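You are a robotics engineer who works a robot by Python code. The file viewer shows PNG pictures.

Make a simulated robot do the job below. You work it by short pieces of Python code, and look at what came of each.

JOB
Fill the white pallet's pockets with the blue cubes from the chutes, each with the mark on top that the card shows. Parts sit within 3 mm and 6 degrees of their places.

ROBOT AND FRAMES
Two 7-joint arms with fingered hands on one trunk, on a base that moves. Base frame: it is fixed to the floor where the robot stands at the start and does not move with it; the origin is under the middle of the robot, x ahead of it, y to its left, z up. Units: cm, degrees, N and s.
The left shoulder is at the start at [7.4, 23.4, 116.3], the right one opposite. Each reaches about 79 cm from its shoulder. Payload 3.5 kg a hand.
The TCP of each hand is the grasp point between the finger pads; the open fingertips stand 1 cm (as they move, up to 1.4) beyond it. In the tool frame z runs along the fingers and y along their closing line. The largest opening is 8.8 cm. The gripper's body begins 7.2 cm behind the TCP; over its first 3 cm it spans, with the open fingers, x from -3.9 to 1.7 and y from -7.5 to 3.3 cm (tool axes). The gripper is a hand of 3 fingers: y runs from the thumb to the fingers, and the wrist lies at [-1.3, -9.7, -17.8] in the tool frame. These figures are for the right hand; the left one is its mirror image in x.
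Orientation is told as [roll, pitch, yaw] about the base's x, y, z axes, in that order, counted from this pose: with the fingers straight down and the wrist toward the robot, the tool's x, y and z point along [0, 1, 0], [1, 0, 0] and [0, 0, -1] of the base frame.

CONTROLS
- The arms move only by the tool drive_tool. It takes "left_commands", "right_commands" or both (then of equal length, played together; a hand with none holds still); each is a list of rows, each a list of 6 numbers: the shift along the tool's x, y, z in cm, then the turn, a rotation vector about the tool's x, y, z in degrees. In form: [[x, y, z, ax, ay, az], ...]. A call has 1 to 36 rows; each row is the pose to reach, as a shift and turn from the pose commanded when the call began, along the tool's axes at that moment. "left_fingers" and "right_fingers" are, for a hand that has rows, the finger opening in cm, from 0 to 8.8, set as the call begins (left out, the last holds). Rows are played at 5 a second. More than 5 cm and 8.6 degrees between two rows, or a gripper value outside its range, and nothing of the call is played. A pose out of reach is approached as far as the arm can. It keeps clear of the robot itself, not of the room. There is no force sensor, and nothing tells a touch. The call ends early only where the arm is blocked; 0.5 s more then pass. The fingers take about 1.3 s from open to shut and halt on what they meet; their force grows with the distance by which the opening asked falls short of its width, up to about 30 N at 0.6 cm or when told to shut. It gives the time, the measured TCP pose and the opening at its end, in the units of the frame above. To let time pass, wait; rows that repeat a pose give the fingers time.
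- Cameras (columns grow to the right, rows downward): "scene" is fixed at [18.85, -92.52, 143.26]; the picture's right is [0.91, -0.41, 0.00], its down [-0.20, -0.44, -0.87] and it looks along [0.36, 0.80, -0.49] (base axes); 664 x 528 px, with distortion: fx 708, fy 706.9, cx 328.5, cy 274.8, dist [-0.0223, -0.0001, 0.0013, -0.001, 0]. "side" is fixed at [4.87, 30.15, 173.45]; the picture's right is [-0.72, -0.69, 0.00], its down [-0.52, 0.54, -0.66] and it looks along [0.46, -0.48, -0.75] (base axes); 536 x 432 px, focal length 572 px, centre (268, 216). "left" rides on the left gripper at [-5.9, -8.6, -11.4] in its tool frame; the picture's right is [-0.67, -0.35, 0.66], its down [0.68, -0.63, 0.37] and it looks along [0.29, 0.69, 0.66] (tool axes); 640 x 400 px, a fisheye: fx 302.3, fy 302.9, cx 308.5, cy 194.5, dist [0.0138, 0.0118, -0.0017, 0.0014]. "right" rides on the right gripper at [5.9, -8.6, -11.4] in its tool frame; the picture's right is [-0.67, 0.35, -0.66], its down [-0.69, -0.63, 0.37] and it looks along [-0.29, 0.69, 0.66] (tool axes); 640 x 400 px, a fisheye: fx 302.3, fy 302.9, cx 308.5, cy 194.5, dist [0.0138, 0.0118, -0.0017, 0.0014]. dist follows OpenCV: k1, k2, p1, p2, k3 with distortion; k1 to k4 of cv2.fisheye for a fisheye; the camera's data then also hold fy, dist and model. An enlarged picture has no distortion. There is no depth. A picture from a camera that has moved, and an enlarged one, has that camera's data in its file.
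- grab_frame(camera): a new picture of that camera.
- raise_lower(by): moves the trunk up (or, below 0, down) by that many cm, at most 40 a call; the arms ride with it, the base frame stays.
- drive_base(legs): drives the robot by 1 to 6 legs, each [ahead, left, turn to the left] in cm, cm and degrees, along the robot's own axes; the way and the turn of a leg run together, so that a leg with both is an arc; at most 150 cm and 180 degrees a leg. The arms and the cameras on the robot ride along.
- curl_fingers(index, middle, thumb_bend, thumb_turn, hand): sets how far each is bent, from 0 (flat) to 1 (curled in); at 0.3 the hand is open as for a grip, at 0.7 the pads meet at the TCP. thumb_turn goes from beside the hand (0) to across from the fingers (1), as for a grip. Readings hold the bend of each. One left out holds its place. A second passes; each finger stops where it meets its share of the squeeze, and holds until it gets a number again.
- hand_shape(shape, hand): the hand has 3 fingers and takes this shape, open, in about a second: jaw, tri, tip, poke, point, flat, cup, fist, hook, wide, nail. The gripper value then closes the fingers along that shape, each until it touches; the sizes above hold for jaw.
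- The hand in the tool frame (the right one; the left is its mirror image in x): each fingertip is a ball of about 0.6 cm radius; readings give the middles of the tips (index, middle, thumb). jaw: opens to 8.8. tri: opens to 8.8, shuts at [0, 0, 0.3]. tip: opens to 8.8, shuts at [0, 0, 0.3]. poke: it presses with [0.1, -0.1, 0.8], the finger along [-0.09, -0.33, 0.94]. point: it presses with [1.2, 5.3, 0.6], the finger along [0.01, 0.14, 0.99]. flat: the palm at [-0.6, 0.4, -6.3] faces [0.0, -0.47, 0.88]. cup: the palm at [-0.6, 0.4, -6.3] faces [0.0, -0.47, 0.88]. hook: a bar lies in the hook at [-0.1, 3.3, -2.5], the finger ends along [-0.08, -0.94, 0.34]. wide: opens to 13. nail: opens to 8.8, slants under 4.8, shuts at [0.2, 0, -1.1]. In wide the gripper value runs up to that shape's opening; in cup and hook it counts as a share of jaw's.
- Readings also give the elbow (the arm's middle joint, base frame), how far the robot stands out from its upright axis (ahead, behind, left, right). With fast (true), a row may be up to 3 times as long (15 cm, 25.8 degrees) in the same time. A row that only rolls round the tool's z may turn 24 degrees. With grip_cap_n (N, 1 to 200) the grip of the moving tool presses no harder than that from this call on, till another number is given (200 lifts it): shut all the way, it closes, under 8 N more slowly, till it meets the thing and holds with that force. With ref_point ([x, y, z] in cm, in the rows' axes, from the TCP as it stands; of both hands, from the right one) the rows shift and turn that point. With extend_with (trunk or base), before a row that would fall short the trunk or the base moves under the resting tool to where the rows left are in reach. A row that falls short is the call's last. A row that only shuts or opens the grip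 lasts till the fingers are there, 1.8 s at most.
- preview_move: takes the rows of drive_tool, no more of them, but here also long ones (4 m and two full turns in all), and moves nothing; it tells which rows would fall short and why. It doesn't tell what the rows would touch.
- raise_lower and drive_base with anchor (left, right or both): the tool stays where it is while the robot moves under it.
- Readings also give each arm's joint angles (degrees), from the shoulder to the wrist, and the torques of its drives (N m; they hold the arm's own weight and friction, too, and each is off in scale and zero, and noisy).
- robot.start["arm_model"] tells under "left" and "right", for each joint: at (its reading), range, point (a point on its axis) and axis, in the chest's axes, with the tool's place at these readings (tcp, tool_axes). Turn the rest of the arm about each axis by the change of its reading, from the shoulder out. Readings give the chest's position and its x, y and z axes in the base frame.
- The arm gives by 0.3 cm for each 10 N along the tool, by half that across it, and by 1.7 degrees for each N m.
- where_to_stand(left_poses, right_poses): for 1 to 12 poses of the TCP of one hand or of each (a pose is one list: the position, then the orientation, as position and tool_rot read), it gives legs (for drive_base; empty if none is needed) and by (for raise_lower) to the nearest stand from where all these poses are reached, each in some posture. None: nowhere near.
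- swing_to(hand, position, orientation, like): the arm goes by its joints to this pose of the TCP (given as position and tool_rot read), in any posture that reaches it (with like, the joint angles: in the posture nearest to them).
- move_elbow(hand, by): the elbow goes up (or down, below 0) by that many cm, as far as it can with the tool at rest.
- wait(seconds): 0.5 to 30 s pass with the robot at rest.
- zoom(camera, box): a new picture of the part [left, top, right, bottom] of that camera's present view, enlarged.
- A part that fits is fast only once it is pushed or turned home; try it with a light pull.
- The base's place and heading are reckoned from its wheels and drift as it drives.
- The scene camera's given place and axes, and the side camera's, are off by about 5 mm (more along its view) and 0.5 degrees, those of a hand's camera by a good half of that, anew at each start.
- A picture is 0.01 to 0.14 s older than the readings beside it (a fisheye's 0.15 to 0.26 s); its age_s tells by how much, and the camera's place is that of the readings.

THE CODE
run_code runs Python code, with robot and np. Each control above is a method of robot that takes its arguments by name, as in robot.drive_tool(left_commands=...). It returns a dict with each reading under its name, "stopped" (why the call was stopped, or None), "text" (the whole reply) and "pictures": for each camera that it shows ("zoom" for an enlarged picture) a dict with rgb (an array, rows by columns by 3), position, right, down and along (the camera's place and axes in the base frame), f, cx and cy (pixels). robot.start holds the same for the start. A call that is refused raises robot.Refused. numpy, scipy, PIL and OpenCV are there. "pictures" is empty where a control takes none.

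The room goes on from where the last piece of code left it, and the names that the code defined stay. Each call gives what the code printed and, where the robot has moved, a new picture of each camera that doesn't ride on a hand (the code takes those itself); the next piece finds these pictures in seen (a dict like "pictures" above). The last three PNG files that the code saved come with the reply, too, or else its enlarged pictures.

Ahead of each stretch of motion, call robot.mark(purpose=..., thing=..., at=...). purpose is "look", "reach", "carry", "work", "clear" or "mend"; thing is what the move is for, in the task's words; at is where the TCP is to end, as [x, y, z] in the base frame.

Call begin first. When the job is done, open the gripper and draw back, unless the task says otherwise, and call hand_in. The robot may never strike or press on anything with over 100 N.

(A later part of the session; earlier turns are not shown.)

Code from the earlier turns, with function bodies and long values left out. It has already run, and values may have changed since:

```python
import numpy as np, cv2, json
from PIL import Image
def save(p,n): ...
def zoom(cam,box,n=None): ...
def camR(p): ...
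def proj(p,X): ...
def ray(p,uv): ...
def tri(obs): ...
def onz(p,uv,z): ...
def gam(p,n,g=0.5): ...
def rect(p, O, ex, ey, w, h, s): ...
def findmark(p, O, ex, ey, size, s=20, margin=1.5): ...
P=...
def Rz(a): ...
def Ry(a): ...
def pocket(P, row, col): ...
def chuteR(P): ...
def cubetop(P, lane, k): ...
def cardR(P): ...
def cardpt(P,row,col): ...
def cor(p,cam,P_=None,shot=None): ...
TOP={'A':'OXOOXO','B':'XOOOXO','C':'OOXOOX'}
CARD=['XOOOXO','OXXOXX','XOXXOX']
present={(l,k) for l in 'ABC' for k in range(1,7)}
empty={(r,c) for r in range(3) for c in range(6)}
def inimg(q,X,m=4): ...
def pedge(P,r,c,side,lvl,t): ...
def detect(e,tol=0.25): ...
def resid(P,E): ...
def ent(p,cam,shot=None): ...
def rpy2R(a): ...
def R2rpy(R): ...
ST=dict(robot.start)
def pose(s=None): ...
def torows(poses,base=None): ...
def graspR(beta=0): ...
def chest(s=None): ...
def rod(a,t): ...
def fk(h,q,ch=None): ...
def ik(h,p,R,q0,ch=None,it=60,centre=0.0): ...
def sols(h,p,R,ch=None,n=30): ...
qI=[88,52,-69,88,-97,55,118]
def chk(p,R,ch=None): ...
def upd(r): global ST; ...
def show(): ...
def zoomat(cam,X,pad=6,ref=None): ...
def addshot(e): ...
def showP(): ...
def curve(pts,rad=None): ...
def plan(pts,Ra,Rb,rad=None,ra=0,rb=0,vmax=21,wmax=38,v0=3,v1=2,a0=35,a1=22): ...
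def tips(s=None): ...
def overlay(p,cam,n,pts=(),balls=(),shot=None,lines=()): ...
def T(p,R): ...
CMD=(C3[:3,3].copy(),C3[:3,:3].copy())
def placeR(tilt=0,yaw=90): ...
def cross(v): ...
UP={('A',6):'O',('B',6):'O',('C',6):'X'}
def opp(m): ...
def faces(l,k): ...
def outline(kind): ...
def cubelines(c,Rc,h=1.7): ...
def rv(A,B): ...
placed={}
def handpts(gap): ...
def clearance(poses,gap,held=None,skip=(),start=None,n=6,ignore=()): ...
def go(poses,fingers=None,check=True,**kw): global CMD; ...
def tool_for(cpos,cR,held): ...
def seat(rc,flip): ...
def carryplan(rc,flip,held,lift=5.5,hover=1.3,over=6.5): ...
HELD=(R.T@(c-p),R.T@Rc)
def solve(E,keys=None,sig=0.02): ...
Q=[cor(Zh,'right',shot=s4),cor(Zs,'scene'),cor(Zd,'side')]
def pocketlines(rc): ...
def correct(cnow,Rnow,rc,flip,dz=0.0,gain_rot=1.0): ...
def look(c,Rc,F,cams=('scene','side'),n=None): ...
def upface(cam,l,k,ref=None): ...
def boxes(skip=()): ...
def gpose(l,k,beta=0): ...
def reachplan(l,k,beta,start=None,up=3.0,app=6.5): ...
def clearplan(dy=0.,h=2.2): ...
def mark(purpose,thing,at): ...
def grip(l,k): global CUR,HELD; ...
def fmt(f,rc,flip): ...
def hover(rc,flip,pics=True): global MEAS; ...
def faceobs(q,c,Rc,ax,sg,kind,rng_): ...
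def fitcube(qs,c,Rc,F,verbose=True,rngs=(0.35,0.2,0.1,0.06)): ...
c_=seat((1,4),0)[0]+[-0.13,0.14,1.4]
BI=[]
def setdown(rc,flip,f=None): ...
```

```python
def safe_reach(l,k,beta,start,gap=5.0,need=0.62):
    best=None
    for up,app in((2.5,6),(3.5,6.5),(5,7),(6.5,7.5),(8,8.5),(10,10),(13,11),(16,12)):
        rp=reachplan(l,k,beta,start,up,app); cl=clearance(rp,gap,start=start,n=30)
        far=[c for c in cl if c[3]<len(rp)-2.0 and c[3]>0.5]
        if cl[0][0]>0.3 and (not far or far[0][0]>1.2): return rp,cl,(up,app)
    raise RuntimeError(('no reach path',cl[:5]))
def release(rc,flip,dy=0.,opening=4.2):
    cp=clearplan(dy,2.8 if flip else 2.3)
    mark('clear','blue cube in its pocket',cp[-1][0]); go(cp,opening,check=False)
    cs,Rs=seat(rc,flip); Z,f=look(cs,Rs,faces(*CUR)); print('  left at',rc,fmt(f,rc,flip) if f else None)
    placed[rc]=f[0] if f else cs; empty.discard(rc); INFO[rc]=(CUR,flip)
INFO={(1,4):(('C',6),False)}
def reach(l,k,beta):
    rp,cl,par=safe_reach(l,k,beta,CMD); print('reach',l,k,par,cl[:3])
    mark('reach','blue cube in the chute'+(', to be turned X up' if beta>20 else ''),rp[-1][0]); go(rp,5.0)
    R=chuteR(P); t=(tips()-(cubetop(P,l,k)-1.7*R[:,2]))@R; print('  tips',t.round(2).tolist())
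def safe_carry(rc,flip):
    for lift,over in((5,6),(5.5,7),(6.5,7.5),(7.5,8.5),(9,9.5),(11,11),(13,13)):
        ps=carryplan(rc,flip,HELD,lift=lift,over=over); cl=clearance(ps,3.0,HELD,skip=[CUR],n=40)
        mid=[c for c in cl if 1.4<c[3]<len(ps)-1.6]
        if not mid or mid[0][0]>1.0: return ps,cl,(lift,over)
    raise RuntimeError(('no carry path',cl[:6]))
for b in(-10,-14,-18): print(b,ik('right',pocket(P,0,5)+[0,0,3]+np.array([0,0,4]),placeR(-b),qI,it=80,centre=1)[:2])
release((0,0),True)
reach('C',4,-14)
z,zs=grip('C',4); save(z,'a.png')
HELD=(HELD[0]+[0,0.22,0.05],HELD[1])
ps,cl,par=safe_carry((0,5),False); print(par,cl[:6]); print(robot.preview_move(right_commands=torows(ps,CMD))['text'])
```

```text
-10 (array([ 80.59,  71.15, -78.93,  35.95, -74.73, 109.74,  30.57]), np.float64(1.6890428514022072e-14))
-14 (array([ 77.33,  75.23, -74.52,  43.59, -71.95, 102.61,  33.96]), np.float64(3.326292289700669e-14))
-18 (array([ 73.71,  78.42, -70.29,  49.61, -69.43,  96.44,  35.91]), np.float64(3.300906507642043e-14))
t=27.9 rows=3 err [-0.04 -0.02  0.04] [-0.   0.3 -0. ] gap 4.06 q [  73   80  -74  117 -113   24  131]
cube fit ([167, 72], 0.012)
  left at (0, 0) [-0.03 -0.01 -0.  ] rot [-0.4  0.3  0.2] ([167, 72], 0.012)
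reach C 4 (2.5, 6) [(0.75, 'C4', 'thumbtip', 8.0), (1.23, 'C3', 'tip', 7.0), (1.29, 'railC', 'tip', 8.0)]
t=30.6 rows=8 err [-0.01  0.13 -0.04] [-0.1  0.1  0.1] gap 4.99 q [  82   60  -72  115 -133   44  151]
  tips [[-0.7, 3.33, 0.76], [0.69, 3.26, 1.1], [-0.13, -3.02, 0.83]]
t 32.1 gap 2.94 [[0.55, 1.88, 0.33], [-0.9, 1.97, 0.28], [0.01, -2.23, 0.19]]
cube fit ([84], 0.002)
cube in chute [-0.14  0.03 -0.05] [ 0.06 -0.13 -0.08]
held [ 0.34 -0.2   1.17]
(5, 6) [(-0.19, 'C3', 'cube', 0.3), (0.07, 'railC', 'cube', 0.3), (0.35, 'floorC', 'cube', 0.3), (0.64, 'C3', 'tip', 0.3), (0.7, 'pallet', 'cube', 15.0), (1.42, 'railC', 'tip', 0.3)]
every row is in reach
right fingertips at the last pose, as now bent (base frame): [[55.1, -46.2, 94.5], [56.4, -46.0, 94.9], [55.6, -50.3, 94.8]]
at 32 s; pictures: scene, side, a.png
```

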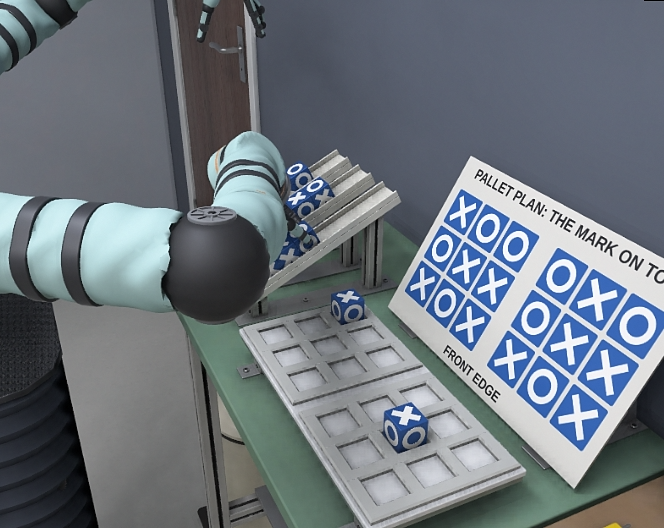

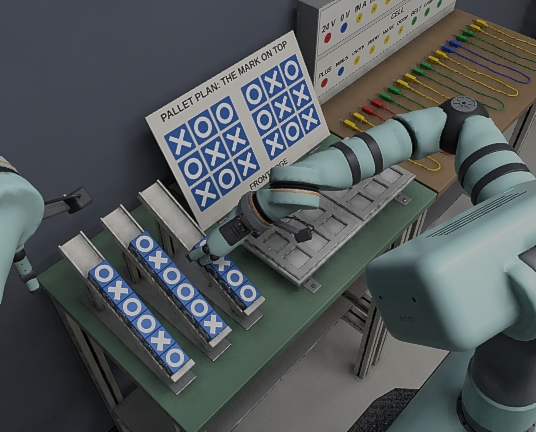

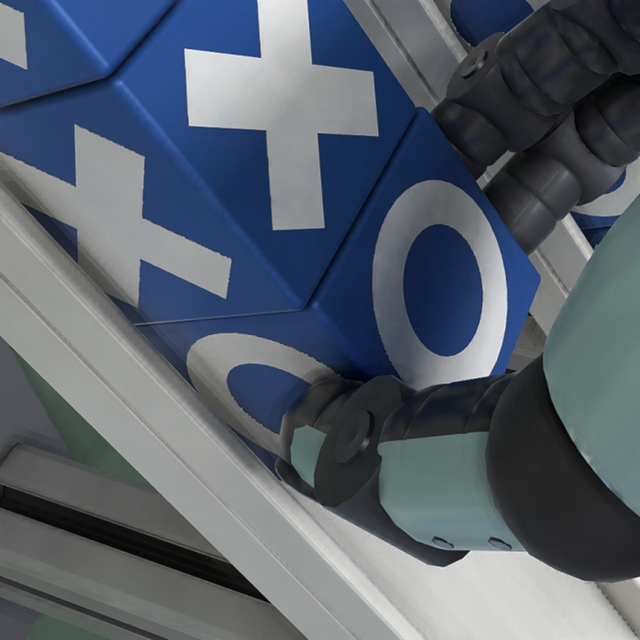

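```python
def carry(rc,flip):
    assert CARD[rc[0]][rc[1]]==(UP[CUR] if flip else TOP[CUR[0]][CUR[1]-1]) and rc in empty
    ps,cl,par=safe_carry(rc,flip); print('carry',CUR,'->',rc,par,[c for c in cl if c[3]>1.4][:4])
    mark('carry',f'blue cube, {CARD[rc[0]][rc[1]]} on top, to its pocket',ps[-1][0]-[0,0,1.3])
    go(ps); present.discard(CUR); return hover(rc,flip)
f=carry((0,5),False)
im,z,ang=upface('left','C',3); print(ang); Image.fromarray(im).save('c.png')
```

```text
carry ('C', 4) -> (0, 5) (5, 6) [(0.7, 'pallet', 'cube', 15.0), (2.14, 'p(1, 4)', 'cube', 12.7), (2.66, 'pallet', 'tip', 15.0), (2.68, 'p(1, 4)', 'DIP', 15.0)]
t=36.1 rows=15 err [ 0.05  0.   -0.02] [ 0. -0. -0.] gap 2.74 q [ 74  74 -72  43 -73 101  33]
  scene [ 0.28 -0.28  1.35] rot [-0.8  0.9 -0.5] ([94], 0.008)
  side [ 0.26 -0.16  1.31] rot [-0.7  1.2 -0.4] ([151], 0.007)
  right [ 0.1  -0.39  1.07] rot [-0.7  1.2 -0.5] ([177], 0.004)
  right reg 33 [ 0.39 -0.25  1.22] rot [-0.7  1.1 -0.5] ([177], 0.004)
  USED ['scene', 'side'] [ 0.31 -0.21  1.27] rot [-0.8  0.8  0. ] ([95, 151], 0.013)
12.5
at 36 s; pictures: scene, side, a.png, b.png, c.png
```

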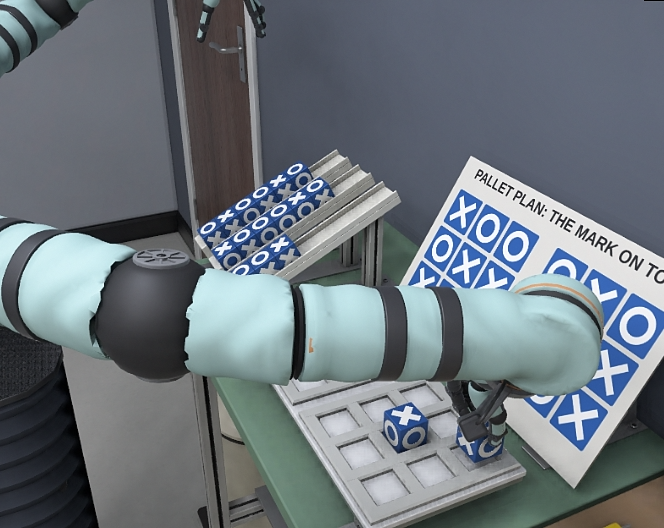

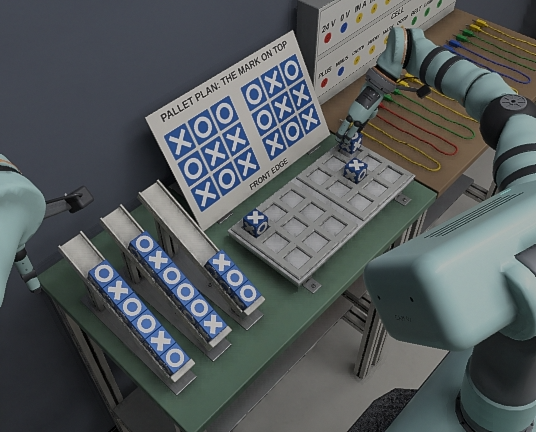

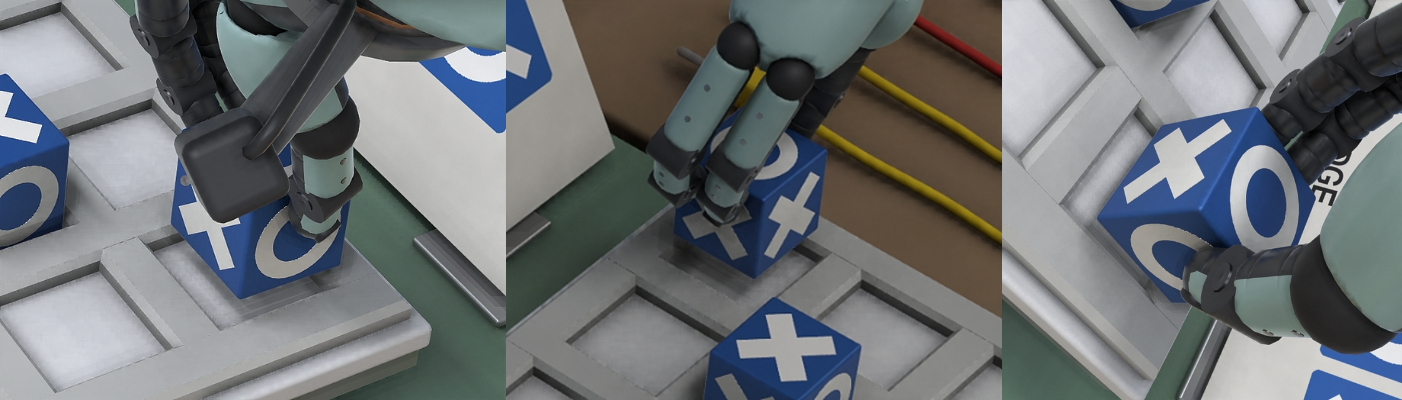

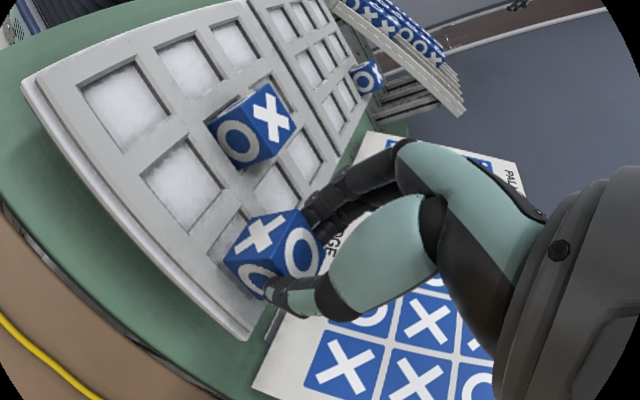

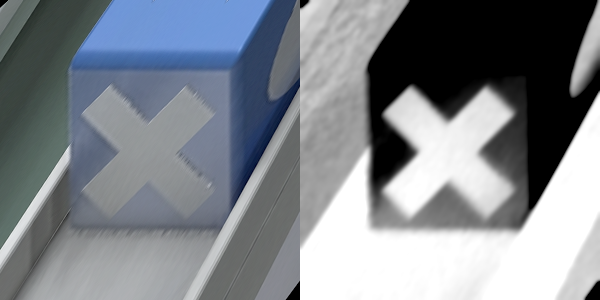

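```python
UP[('C',3)]='X'
def seated(f,rc,flip):
    cs,Rs=seat(rc,flip); d=Rz(P['pyaw']).T@(f[0]-cs); w=rv(f[1],Rs)
    return max(abs(d[0]),abs(d[1]))<0.2 and d[2]<0.2 and np.abs(w).max()<3.5
f=setdown((0,5),False); assert seated(f,(0,5),False)
release((0,5),False)
reach('C',3,0)
z,zs=grip('C',3); save(z,'a.png'); HELD=(HELD[0]+[0,0.1,0.05],HELD[1]); print(BI)
```

```text
t=37.0 rows=3 err [ 0.02 -0.06 -0.1 ] [0.1 0.1 0.2] gap 2.75 q [ 71  76 -70  47 -70  98  34]
  seat [-0.14  0.11  0.06] rot [-0.4 -0.9  0.5] ([67, 139], 0.012)
t=38.9 rows=3 err [ 0.04 -0.13  0.11] [-0.   0.   0.1] gap 4.07 q [ 74  77 -70  48 -72 100  35]
cube fit ([177, 178], 0.013)
  left at (0, 5) [-0.11  0.12  0.01] rot [-0.1 -0.   0.7] ([177, 178], 0.013)
reach C 3 (2.5, 6) [(0.75, 'C3', 'thumbtip', 15.0), (1.26, 'C2', 'tip', 15.0), (1.41, 'railC', 'thumbtip', 15.0)]
t=42.9 rows=15 err [-0.01 -0.02  0.1 ] [-0.1  0.3  0.2] gap 5.03 q [  86   60  -76  113 -113   46  145]
  tips [[-0.64, 3.1, 0.95], [0.81, 3.22, 0.94], [0.04, -3.05, 1.06]]
t 44.2 gap 2.87 [[0.53, 1.81, 0.33], [-0.96, 1.81, 0.34], [0.03, -2.35, 0.33]]
cube fit ([96], 0.004)
cube in chute [-0.11 -0.27 -0.09] [ 0.09 -0.22 -0.31]
held [ 0.16 -0.37  1.38]
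[((0, 0), True, array([-0.21,  0.33,  0.17]), array([-0.26,  1.85,  0.71])), ((0, 5), False, array([-0.29, -0.21,  0.11]), array([ 0.73,  0.85, -0.19]))]
at 44 s; pictures: scene, side, c.png, a.png
```

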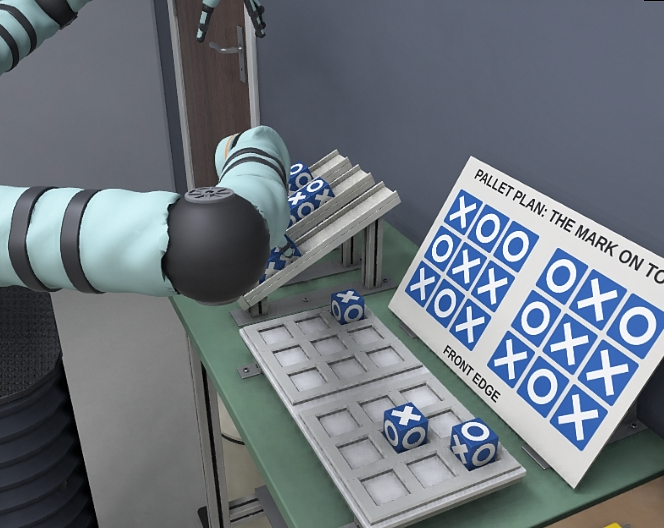

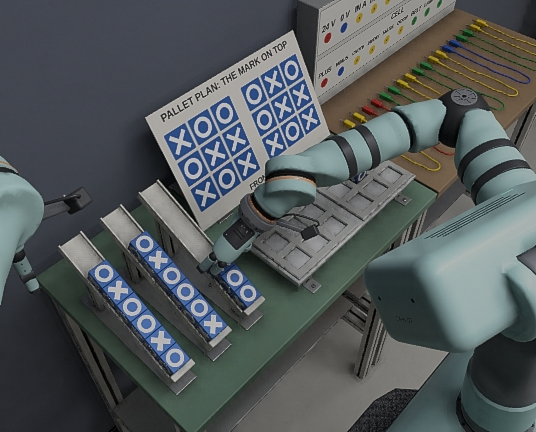

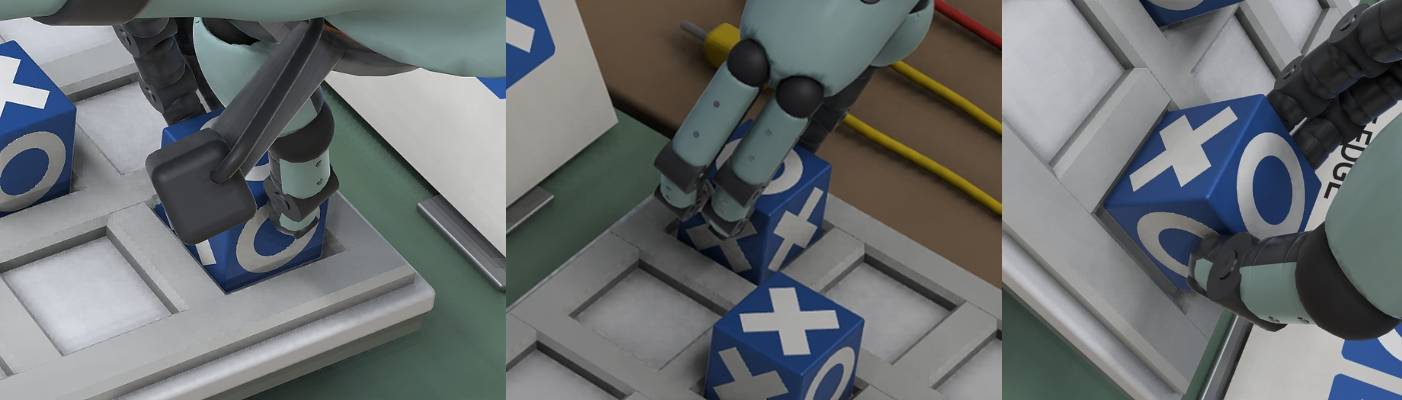

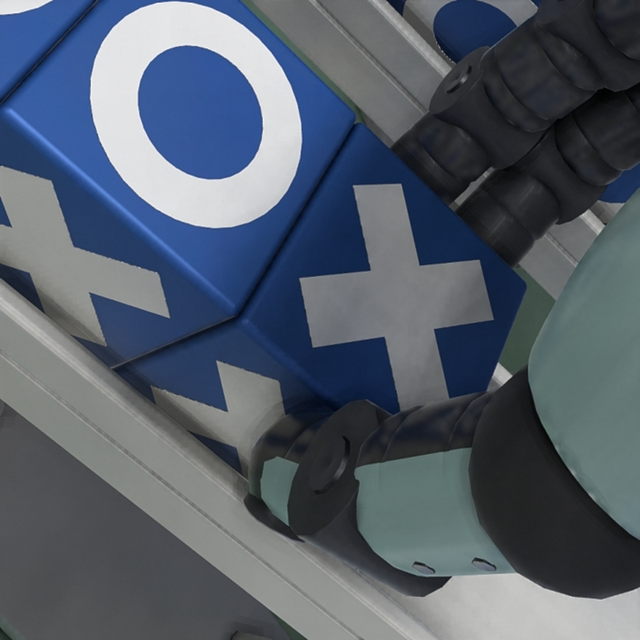

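```python
HELD=(HELD[0]+[-0.2,0.03,0.05],HELD[1])
f=carry((1,5),False)
pt,Rt=correct(f[0],f[1],(1,5),False); print(clearance([(pt,Rt)],3.0,None,n=3),clearance([(pt+[0,-0.15,0],Rt)],3.9,None,n=3,start=(pt+[0,-0.15,0],Rt)))
im,z,ang=upface('left','C',2); print(ang); Image.fromarray(im).save('c.png')
```

```text
carry ('C', 3) -> (1, 5) (5, 6) [(0.7, 'pallet', 'cube', 15.0), (0.78, 'p(1, 4)', 'tip', 15.0), (1.25, 'p(1, 4)', 'cube', 12.7), (1.69, 'p(0, 5)', 'cube', 15.0)]
t=48.2 rows=15 err [ 0.07 -0.04  0.04] [-0.1  0.2 -0. ] gap 2.71 q [ 75  78 -77  50 -78 111  38]
  scene [-0.1   0.15  1.47] rot [-0.1  1.3 -0.5] ([180], 0.004)
  side [-0.07 -0.    1.33] rot [-0.1  1.3 -0.5] ([163], 0.006)
  right [-0.24  0.13  1.43] rot [ 0.1  1.3 -0.6] ([170], 0.005)
  right reg 30 [-0.09  0.02  1.41] rot [-0.   1.2 -0.7] ([170], 0.005)
  USED ['scene', 'side'] [-0.13  0.13  1.49] rot [-0.3  1.3 -0.3] ([180, 163], 0.013)
[(0.29, 'p(1, 4)', 'DIP', 1.0), (1.49, 'pallet', 'tip', 1.0), (1.86, 'p(0, 5)', 'tip', 1.0)] [(0.11, 'p(1, 4)', 'DIP', 0.3), (1.5, 'pallet', 'tip', 1.0), (1.94, 'p(0, 5)', 'tip', 1.0)]
16.9
at 48 s; pictures: scene, side, a.png, b.png, c.png
```

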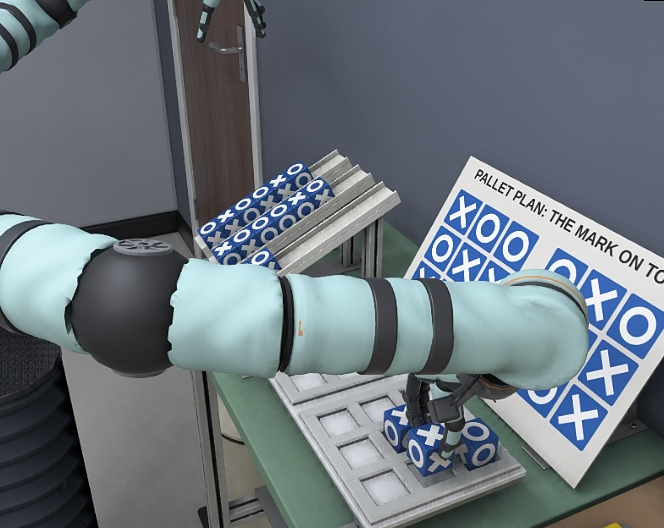

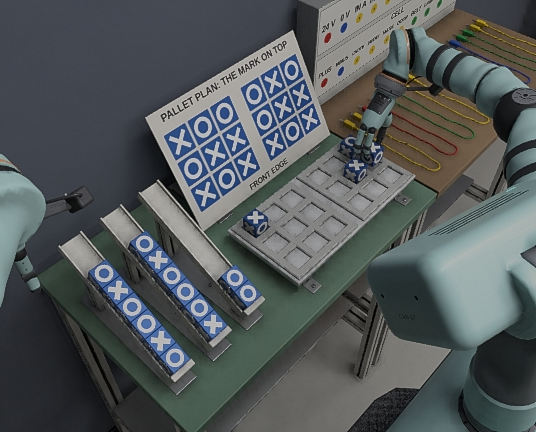

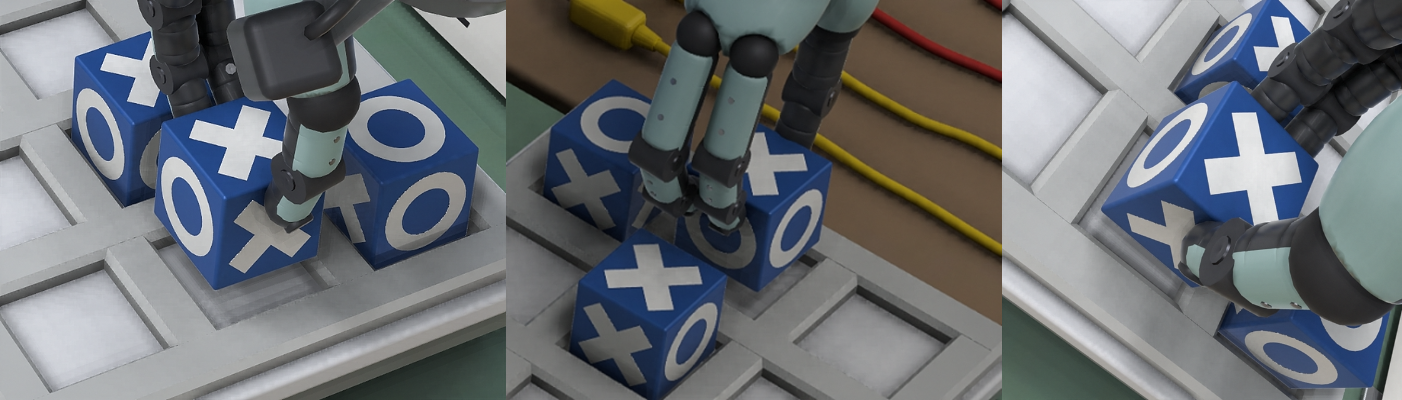

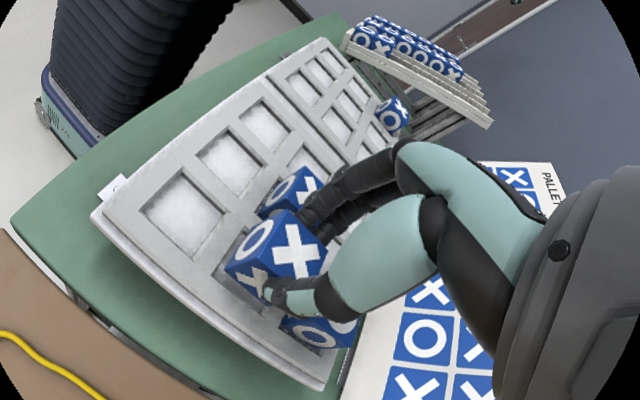

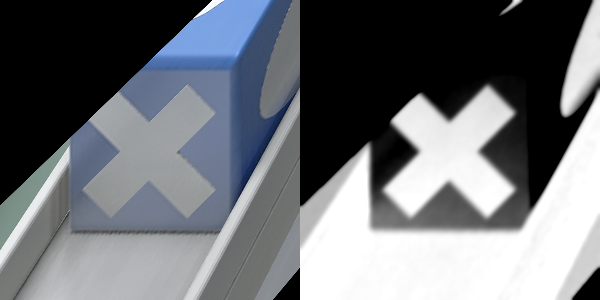

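```python
UP[('C',2)]='X'
def clearplan(dy=0.,h=2.2):
    p,R=CMD; s=Rz(P['pyaw'])@[0,dy,0]
    return [(p,R),(p+s+[0,0,0.6],R),(p+s+[0,0,h],R)]
def nb(rc):
    r_,c=rc; return ((r_,c-1) in placed and c!=3, (r_,c+1) in placed and c!=2)   # left (fingers), right (thumb)
def checkp(rcs):
    for rc in rcs:
        cur,flip=INFO[rc]; cs,Rs=seat(rc,flip); cn=[cs+Rs@[a,b,d] for a in(-2.6,2.6) for b in(-2.6,2.6) for d in(-2.6,2.6)]
        f=fitcube([cor(zoomat(cam,cn,8),cam) for cam in('scene','side')],cs,Rs,faces(*cur),False); print('   check',rc,fmt(f,rc,flip) if f else None)
def letgo(rc,flip):
    L,Rr=nb(rc); ft=np.array(ST['right_fingertips']); off=((ft[0,1]+ft[1,1])/2+ft[2,1])/2
    dy=off+(-0.08 if L else 0)+(0.08 if Rr else 0)
    release(rc,flip,dy if (L or Rr) else 0.,3.9 if (L or Rr) else 4.3)
f=setdown((1,5),False); assert seated(f,(1,5),False)
letgo((1,5),False); checkp([(1,4),(0,5)])
```

```text
t=49.1 rows=3 err [-0.05  0.02  0.3 ] [ 0.1 -0.  -0. ] gap 2.71 q [ 73  78 -76  49 -76 109  37]
  seat [-0.04  0.07  0.26] rot [ 0.2 -0.1 -0.2] ([165, 140], 0.015)
Traceback (most recent call last):
  File "code42", line 16, in <module>
    f=setdown((1,5),False); assert seated(f,(1,5),False)
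                                   ~~~~~~^^^^^^^^^^^^^^^
AssertionError
at 49 s; pictures: scene, side, c.png
```

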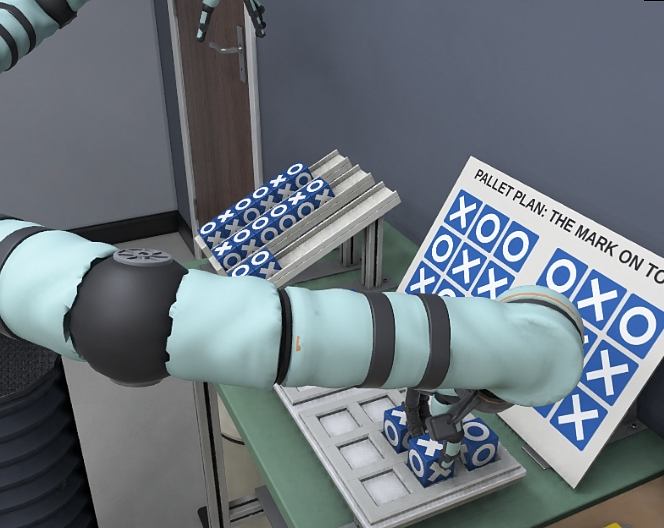

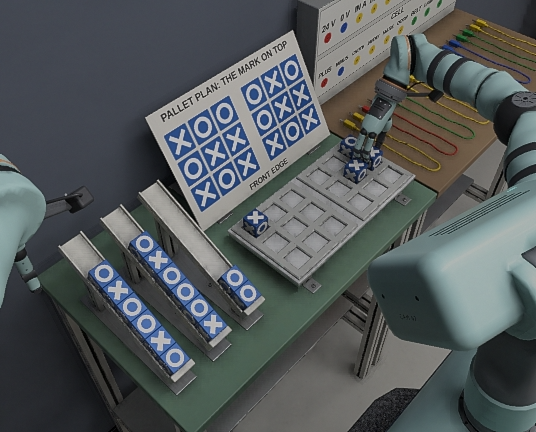

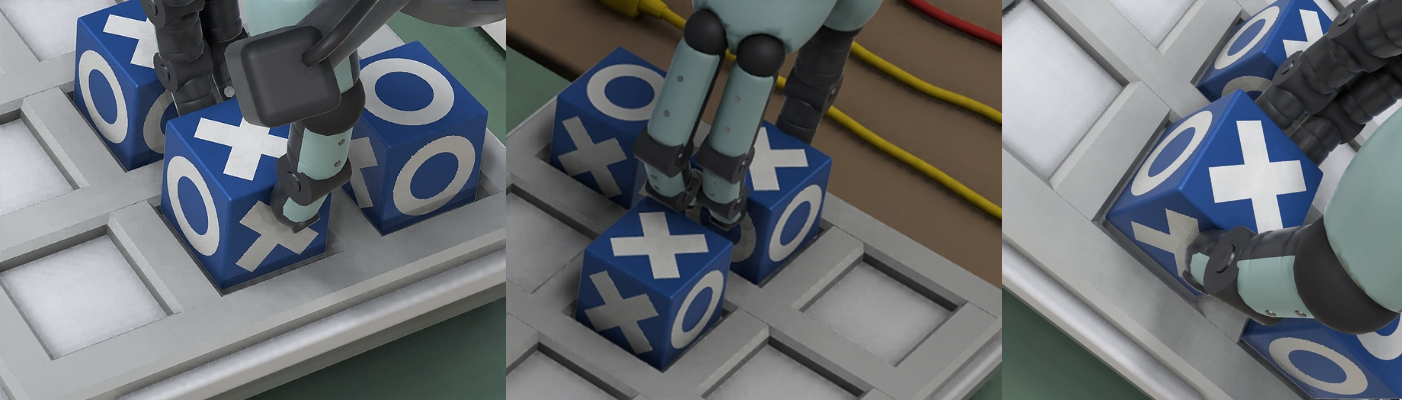

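```python
checkp([(1,4)]); print(ST['right_joint torques'],ST['chest position'],ST['trunk travel left (down, up)'])
cs=seat((1,5),0)[0]
pts=[cs+[a,2.6+b,1.7+d] for a in(-2,2) for b in(-1.5,1.5) for d in(-1.5,2)]
gam(zoomat('scene',pts,2),'a.png',0.6); gam(zoomat('side',pts,2),'b.png',0.6); gam(zoomat('right',pts,2),'c.png',0.6)
Z,f=look(*seat((1,5),0),faces(*CUR)); print(fmt(f,(1,5),0))
```

```text
check (1, 4) [0.03 0.01 0.01] rot [-0.2 -0.1  1.7] ([129, 213], 0.015)
[12.6, 5.05, 3.55, -0.7, 0.21, 0.18, 0.06] [1.54, -0.11, 114.88] [-22.5, 23.0]
cube fit ([165, 139], 0.017)
[-0.05  0.06  0.27] rot [ 0.1 -0.2 -0.1] ([165, 139], 0.017)
at 49 s; pictures: a.png, b.png, c.png
```

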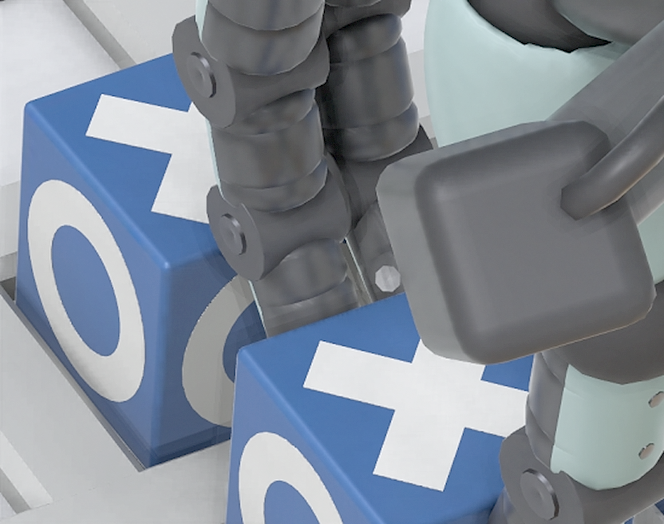

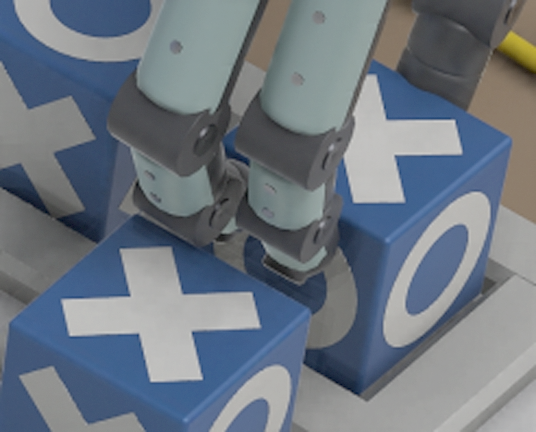

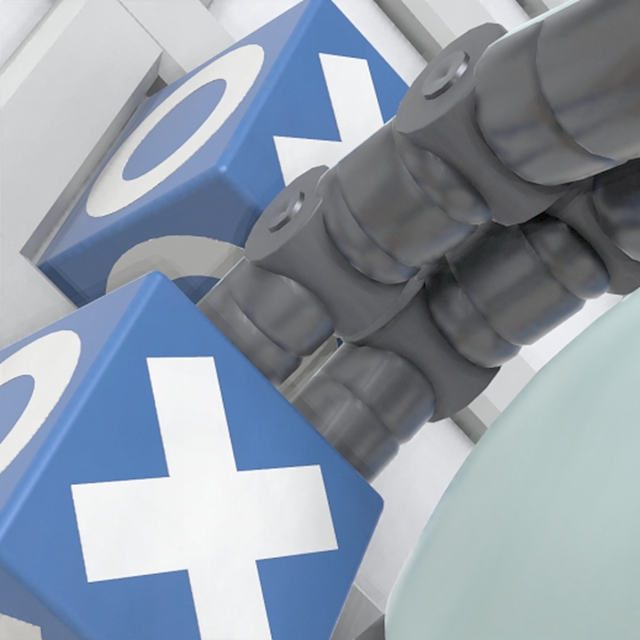

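```python
r=go([(CMD[0]+[0,0,-0.25],CMD[1])],check=False)
Z,f=look(*seat((1,5),0),faces(*CUR)); print(fmt(f,(1,5),0))
assert seated(f,(1,5),False)
letgo((1,5),False); checkp([(1,4),(0,5)])
cs=seat((1,5),0)[0]; save(zoomat('scene',[cs+[a,b,0] for a in(-6,9) for b in(-4,9)],20),'a.png')
```

```text
t=49.6 rows=1 err [-0.02  0.04  0.51] [ 0.3 -0.2 -0. ] gap 2.71 q [ 73  77 -76  49 -76 109  36]
cube fit ([162, 139], 0.017)
[-0.03  0.08  0.24] rot [ 0.3 -0.2 -0.2] ([162, 139], 0.017)
Traceback (most recent call last):
  File "code44", line 4, in <module>
    assert seated(f,(1,5),False)
           ~~~~~~^^^^^^^^^^^^^^^
AssertionError
at 50 s; pictures: scene, side, 238_zoom.png, 240_zoom.png
```

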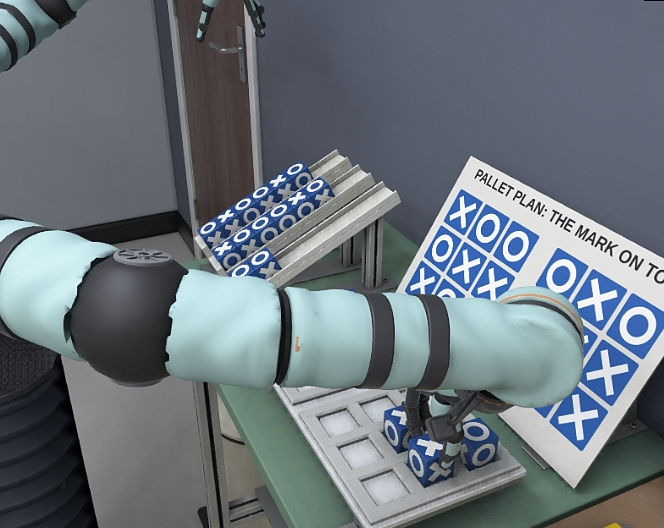

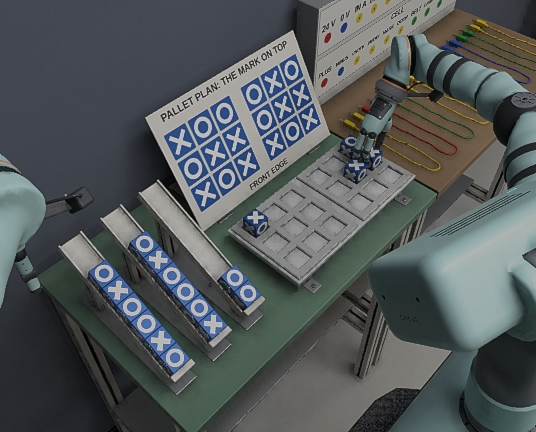

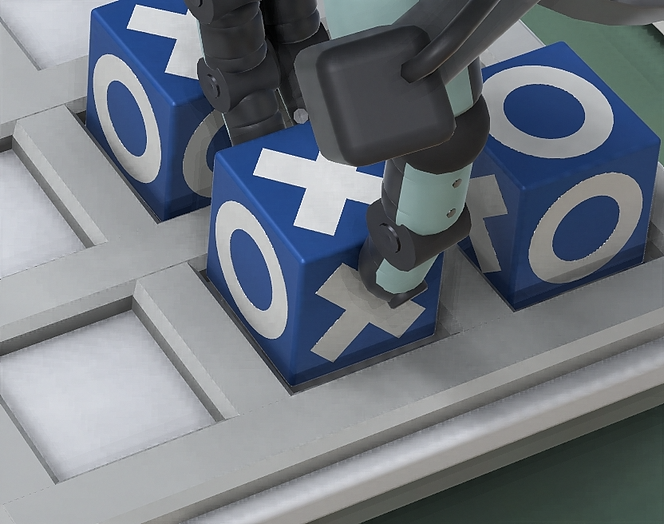

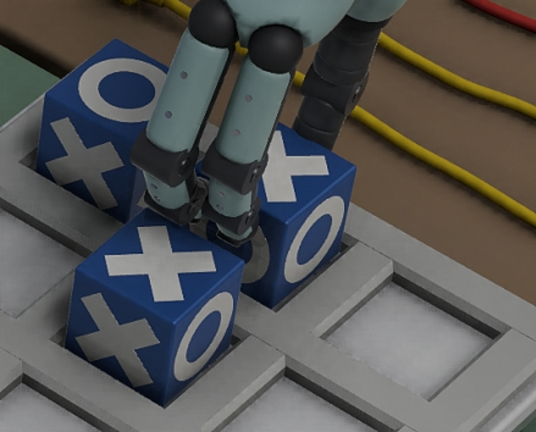

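```python
print(ST['right_joint torques'],ST['right_fingertips'])
f=hover((1,5),False,pics=False)
cs=seat((1,5),0)[0]; pts=[cs+[a,b,-1.3+d] for a in(-2.4,2.4) for b in(-2.4,2.4) for d in(-0.5,1)]
for cam,n in(('scene','a.png'),('side','b.png'),('right','c.png')):
    z=zoomat(cam,pts,1); im=(255*(z['rgb']/255.)**0.7).astype(np.uint8); z2=dict(z,rgb=im)
    L=[l for l in cubelines(f[0],f[1]) if max(l[0][2],l[1][2])<cs[2]]+pocketlines((1,5))[1::2]
    Image.fromarray(np.hstack([im,overlay(z2,cam,None,lines=L)])).save(n)
```

```text
[10.53, 3.9, 2.26, -0.21, -0.33, -0.17, 0.07] [[0.53, 1.81, 0.33], [-0.88, 1.78, 0.29], [0.19, -2.23, 0.25]]
  scene [0.02 0.12 0.19] rot [ 0.6 -0.1 -0.6] ([161], 0.004)
  side [ 0.1  -0.16 -0.04] rot [ 0.5 -0.2 -0.5] ([138], 0.007)
  right [-0.02  0.02  0.22] rot [ 0.8 -0.4 -0.7] ([167], 0.004)
  right reg 27 [-0.    0.12  0.2 ] rot [ 0.7 -0.3 -0.8] ([167], 0.004)
  USED ['scene', 'side'] [-0.02  0.09  0.23] rot [ 0.4 -0.2 -0.3] ([163, 138], 0.014)
at 50 s; pictures: a.png, b.png, c.png
```

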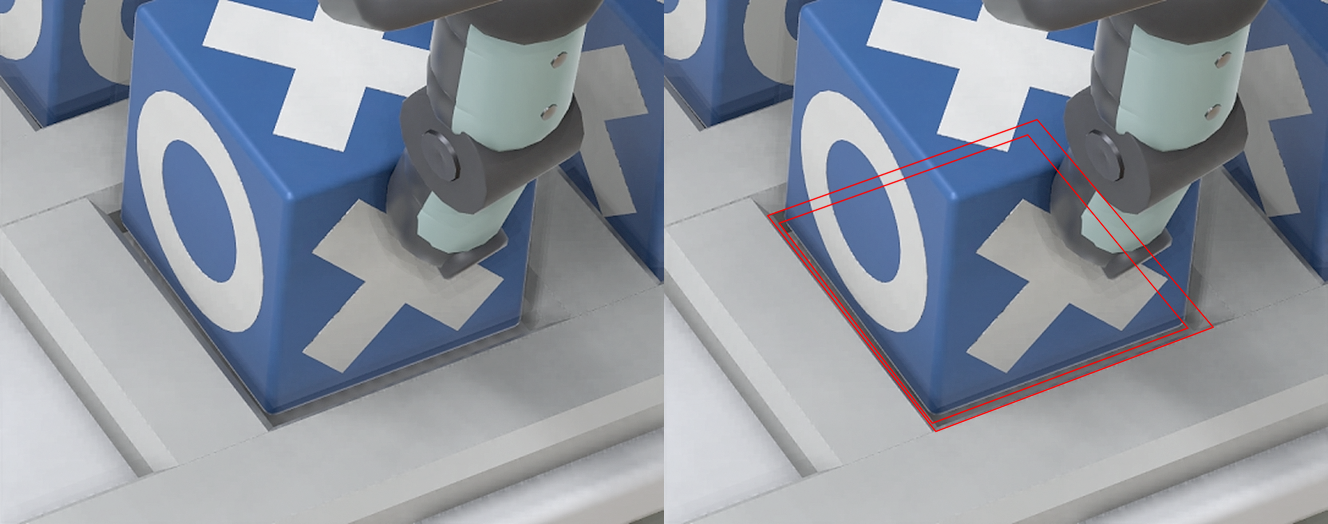

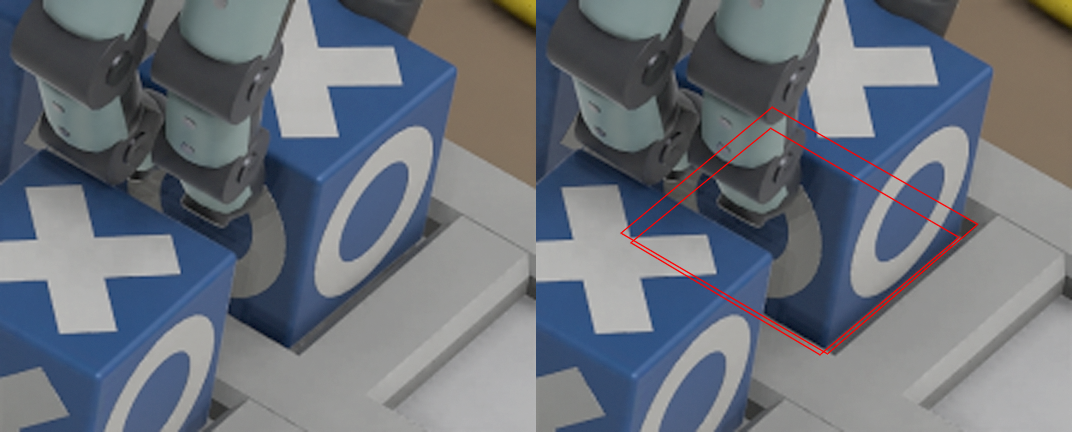

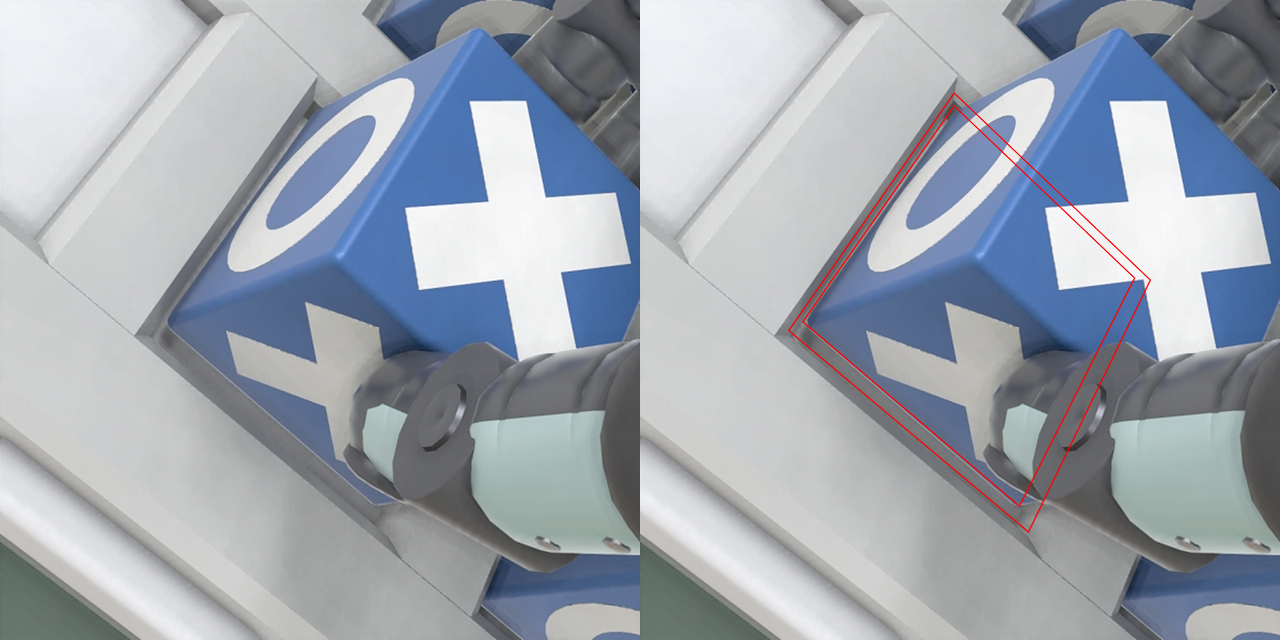

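```python
p,R=CMD; mark('mend','blue cube on the pocket rim',p+[0,-0.13,0.25])
r=go([(p+[0,-0.08,0.55],R),(p+[0,-0.14,0.55],R),(p+[0,-0.14,0.22],R)],check=False)
Z,f=look(*seat((1,5),0),faces(*CUR)); print(fmt(f,(1,5),0),ST['right_joint torques'])
```

```text
t=50.5 rows=3 err [-0.15 -0.06  0.1 ] [ 0.1  0.1 -0. ] gap 2.69 q [ 73  77 -76  49 -76 109  36]
cube fit ([164, 140], 0.016)
[-0.02 -0.14  0.09] rot [ 0.3 -0.4 -0.2] ([164, 140], 0.016) [13.78, 5.66, 4.19, -0.48, 0.61, 0.18, 0.1]
at 51 s; pictures: scene, side, 256_zoom.png, 258_zoom.png
```

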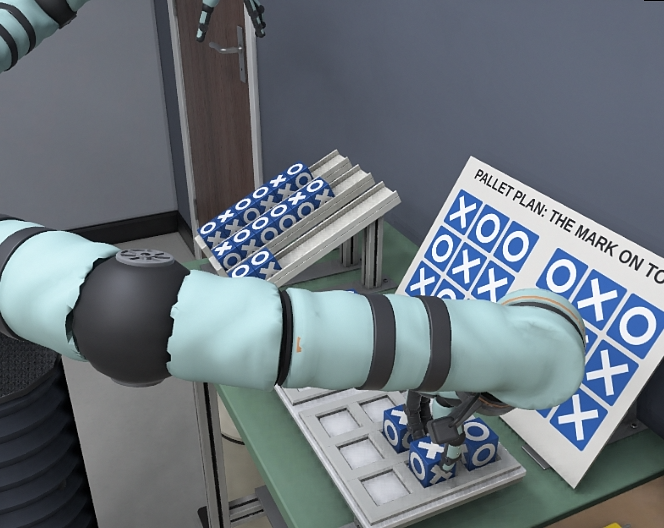

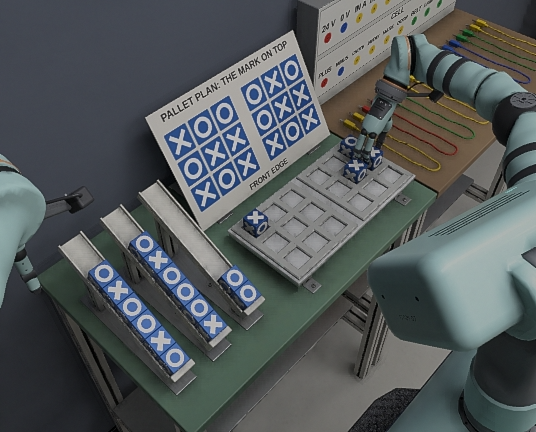

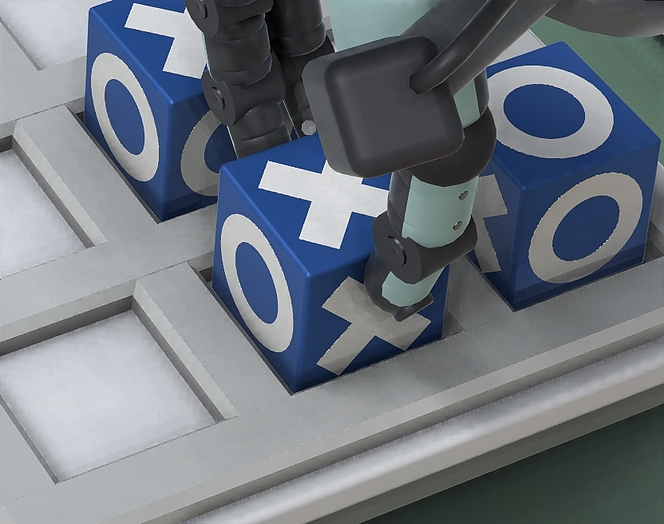

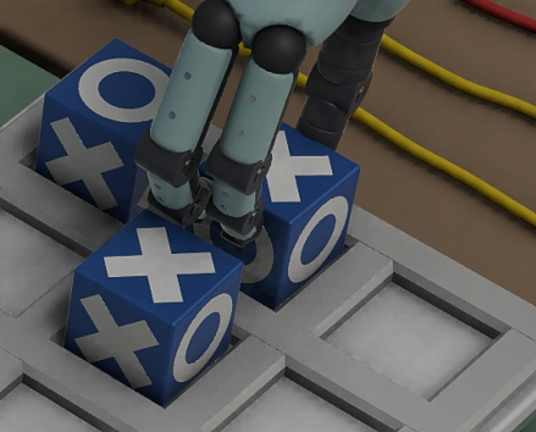

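```python
letgo((1,5),False); checkp([(1,4),(0,5)])
cs=seat((1,5),0)[0]; save(zoomat('scene',[cs+[a,b,0] for a in(-6,9) for b in(-4,9)],20),'a.png')
def setdown(rc,flip,f=None,gain=0.9):
    f=f or MEAS
    p,R=CMD; BI.append((rc,flip,R.T@(f[0]-(p+R@HELD[0])),R.T@rv(f[1],R@HELD[1])))
    pt,Rt=correct(f[0],f[1],rc,flip,dz=-0.03); h=p[2]-pt[2]; pt[:2]=p[:2]+gain*(pt[:2]-p[:2])
    r=go([(pt+[0,0,h*0.85],Rt),(pt+[0,0,0.56*h],Rt),(pt+[0,0,0.25*h],Rt),(pt,Rt)])
    cs,Rs=seat(rc,flip); cn=[cs+Rs@[a,b,d] for a in(-2.8,2.8) for b in(-2.8,2.8) for d in(-2.8,2.8)]
    Z={cam:zoomat(cam,cn,8) for cam in('scene','side')}
    f=fitcube([cor(z,cam) for cam,z in Z.items()],cs,Rs,faces(*CUR),False)
    print('  seat',fmt(f,rc,flip) if f else None)
    Z['right']=zoomat('right',cn,2)
    Image.fromarray(np.hstack([cv2.resize(Z[k]['rgb'],(int(Z[k]['rgb'].shape[1]*400/Z[k]['rgb'].shape[0]),400)) for k in Z])).save('c.png')
    return f
rp,cl,par=safe_reach('C',2,46,CMD); print(par,cl[:6]); print(robot.preview_move(right_commands=torows(rp,CMD))['text'])
```

```text
t=52.5 rows=3 err [0.01 0.18 0.17] [ 0.   0.1 -0. ] gap 3.96 q [ 76  78 -76  49 -78 112  36]
cube fit ([199, 166], 0.015)
  left at (1, 5) [-0.02 -0.14  0.02] rot [-0.4  0.1  0. ] ([199, 166], 0.015)
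   check (1, 4) [-0.03  0.11  0.01] rot [-0.3 -0.1  0.3] ([169, 207], 0.013)
   check (0, 5) [-0.11  0.12  0.  ] rot [-0.1 -0.   0.8] ([164, 144], 0.012)
(2.5, 6) [(0.73, 'railC', 'tip', 15.0), (0.75, 'C2', 'thumbtip', 14.3), (1.12, 'B3', 'PIP', 15.0), (1.44, 'floorC', 'tip', 15.0), (1.46, 'p(1, 4)', 'tip', 0.3), (1.57, 'B4', 'PIP', 15.0)]
every row is in reach
right fingertips at the last pose, as now bent (base frame): [[47.7, -3.4, 95.0], [49.0, -3.3, 94.4], [48.2, -8.6, 94.8]]
at 53 s; pictures: scene, side, a.png
```

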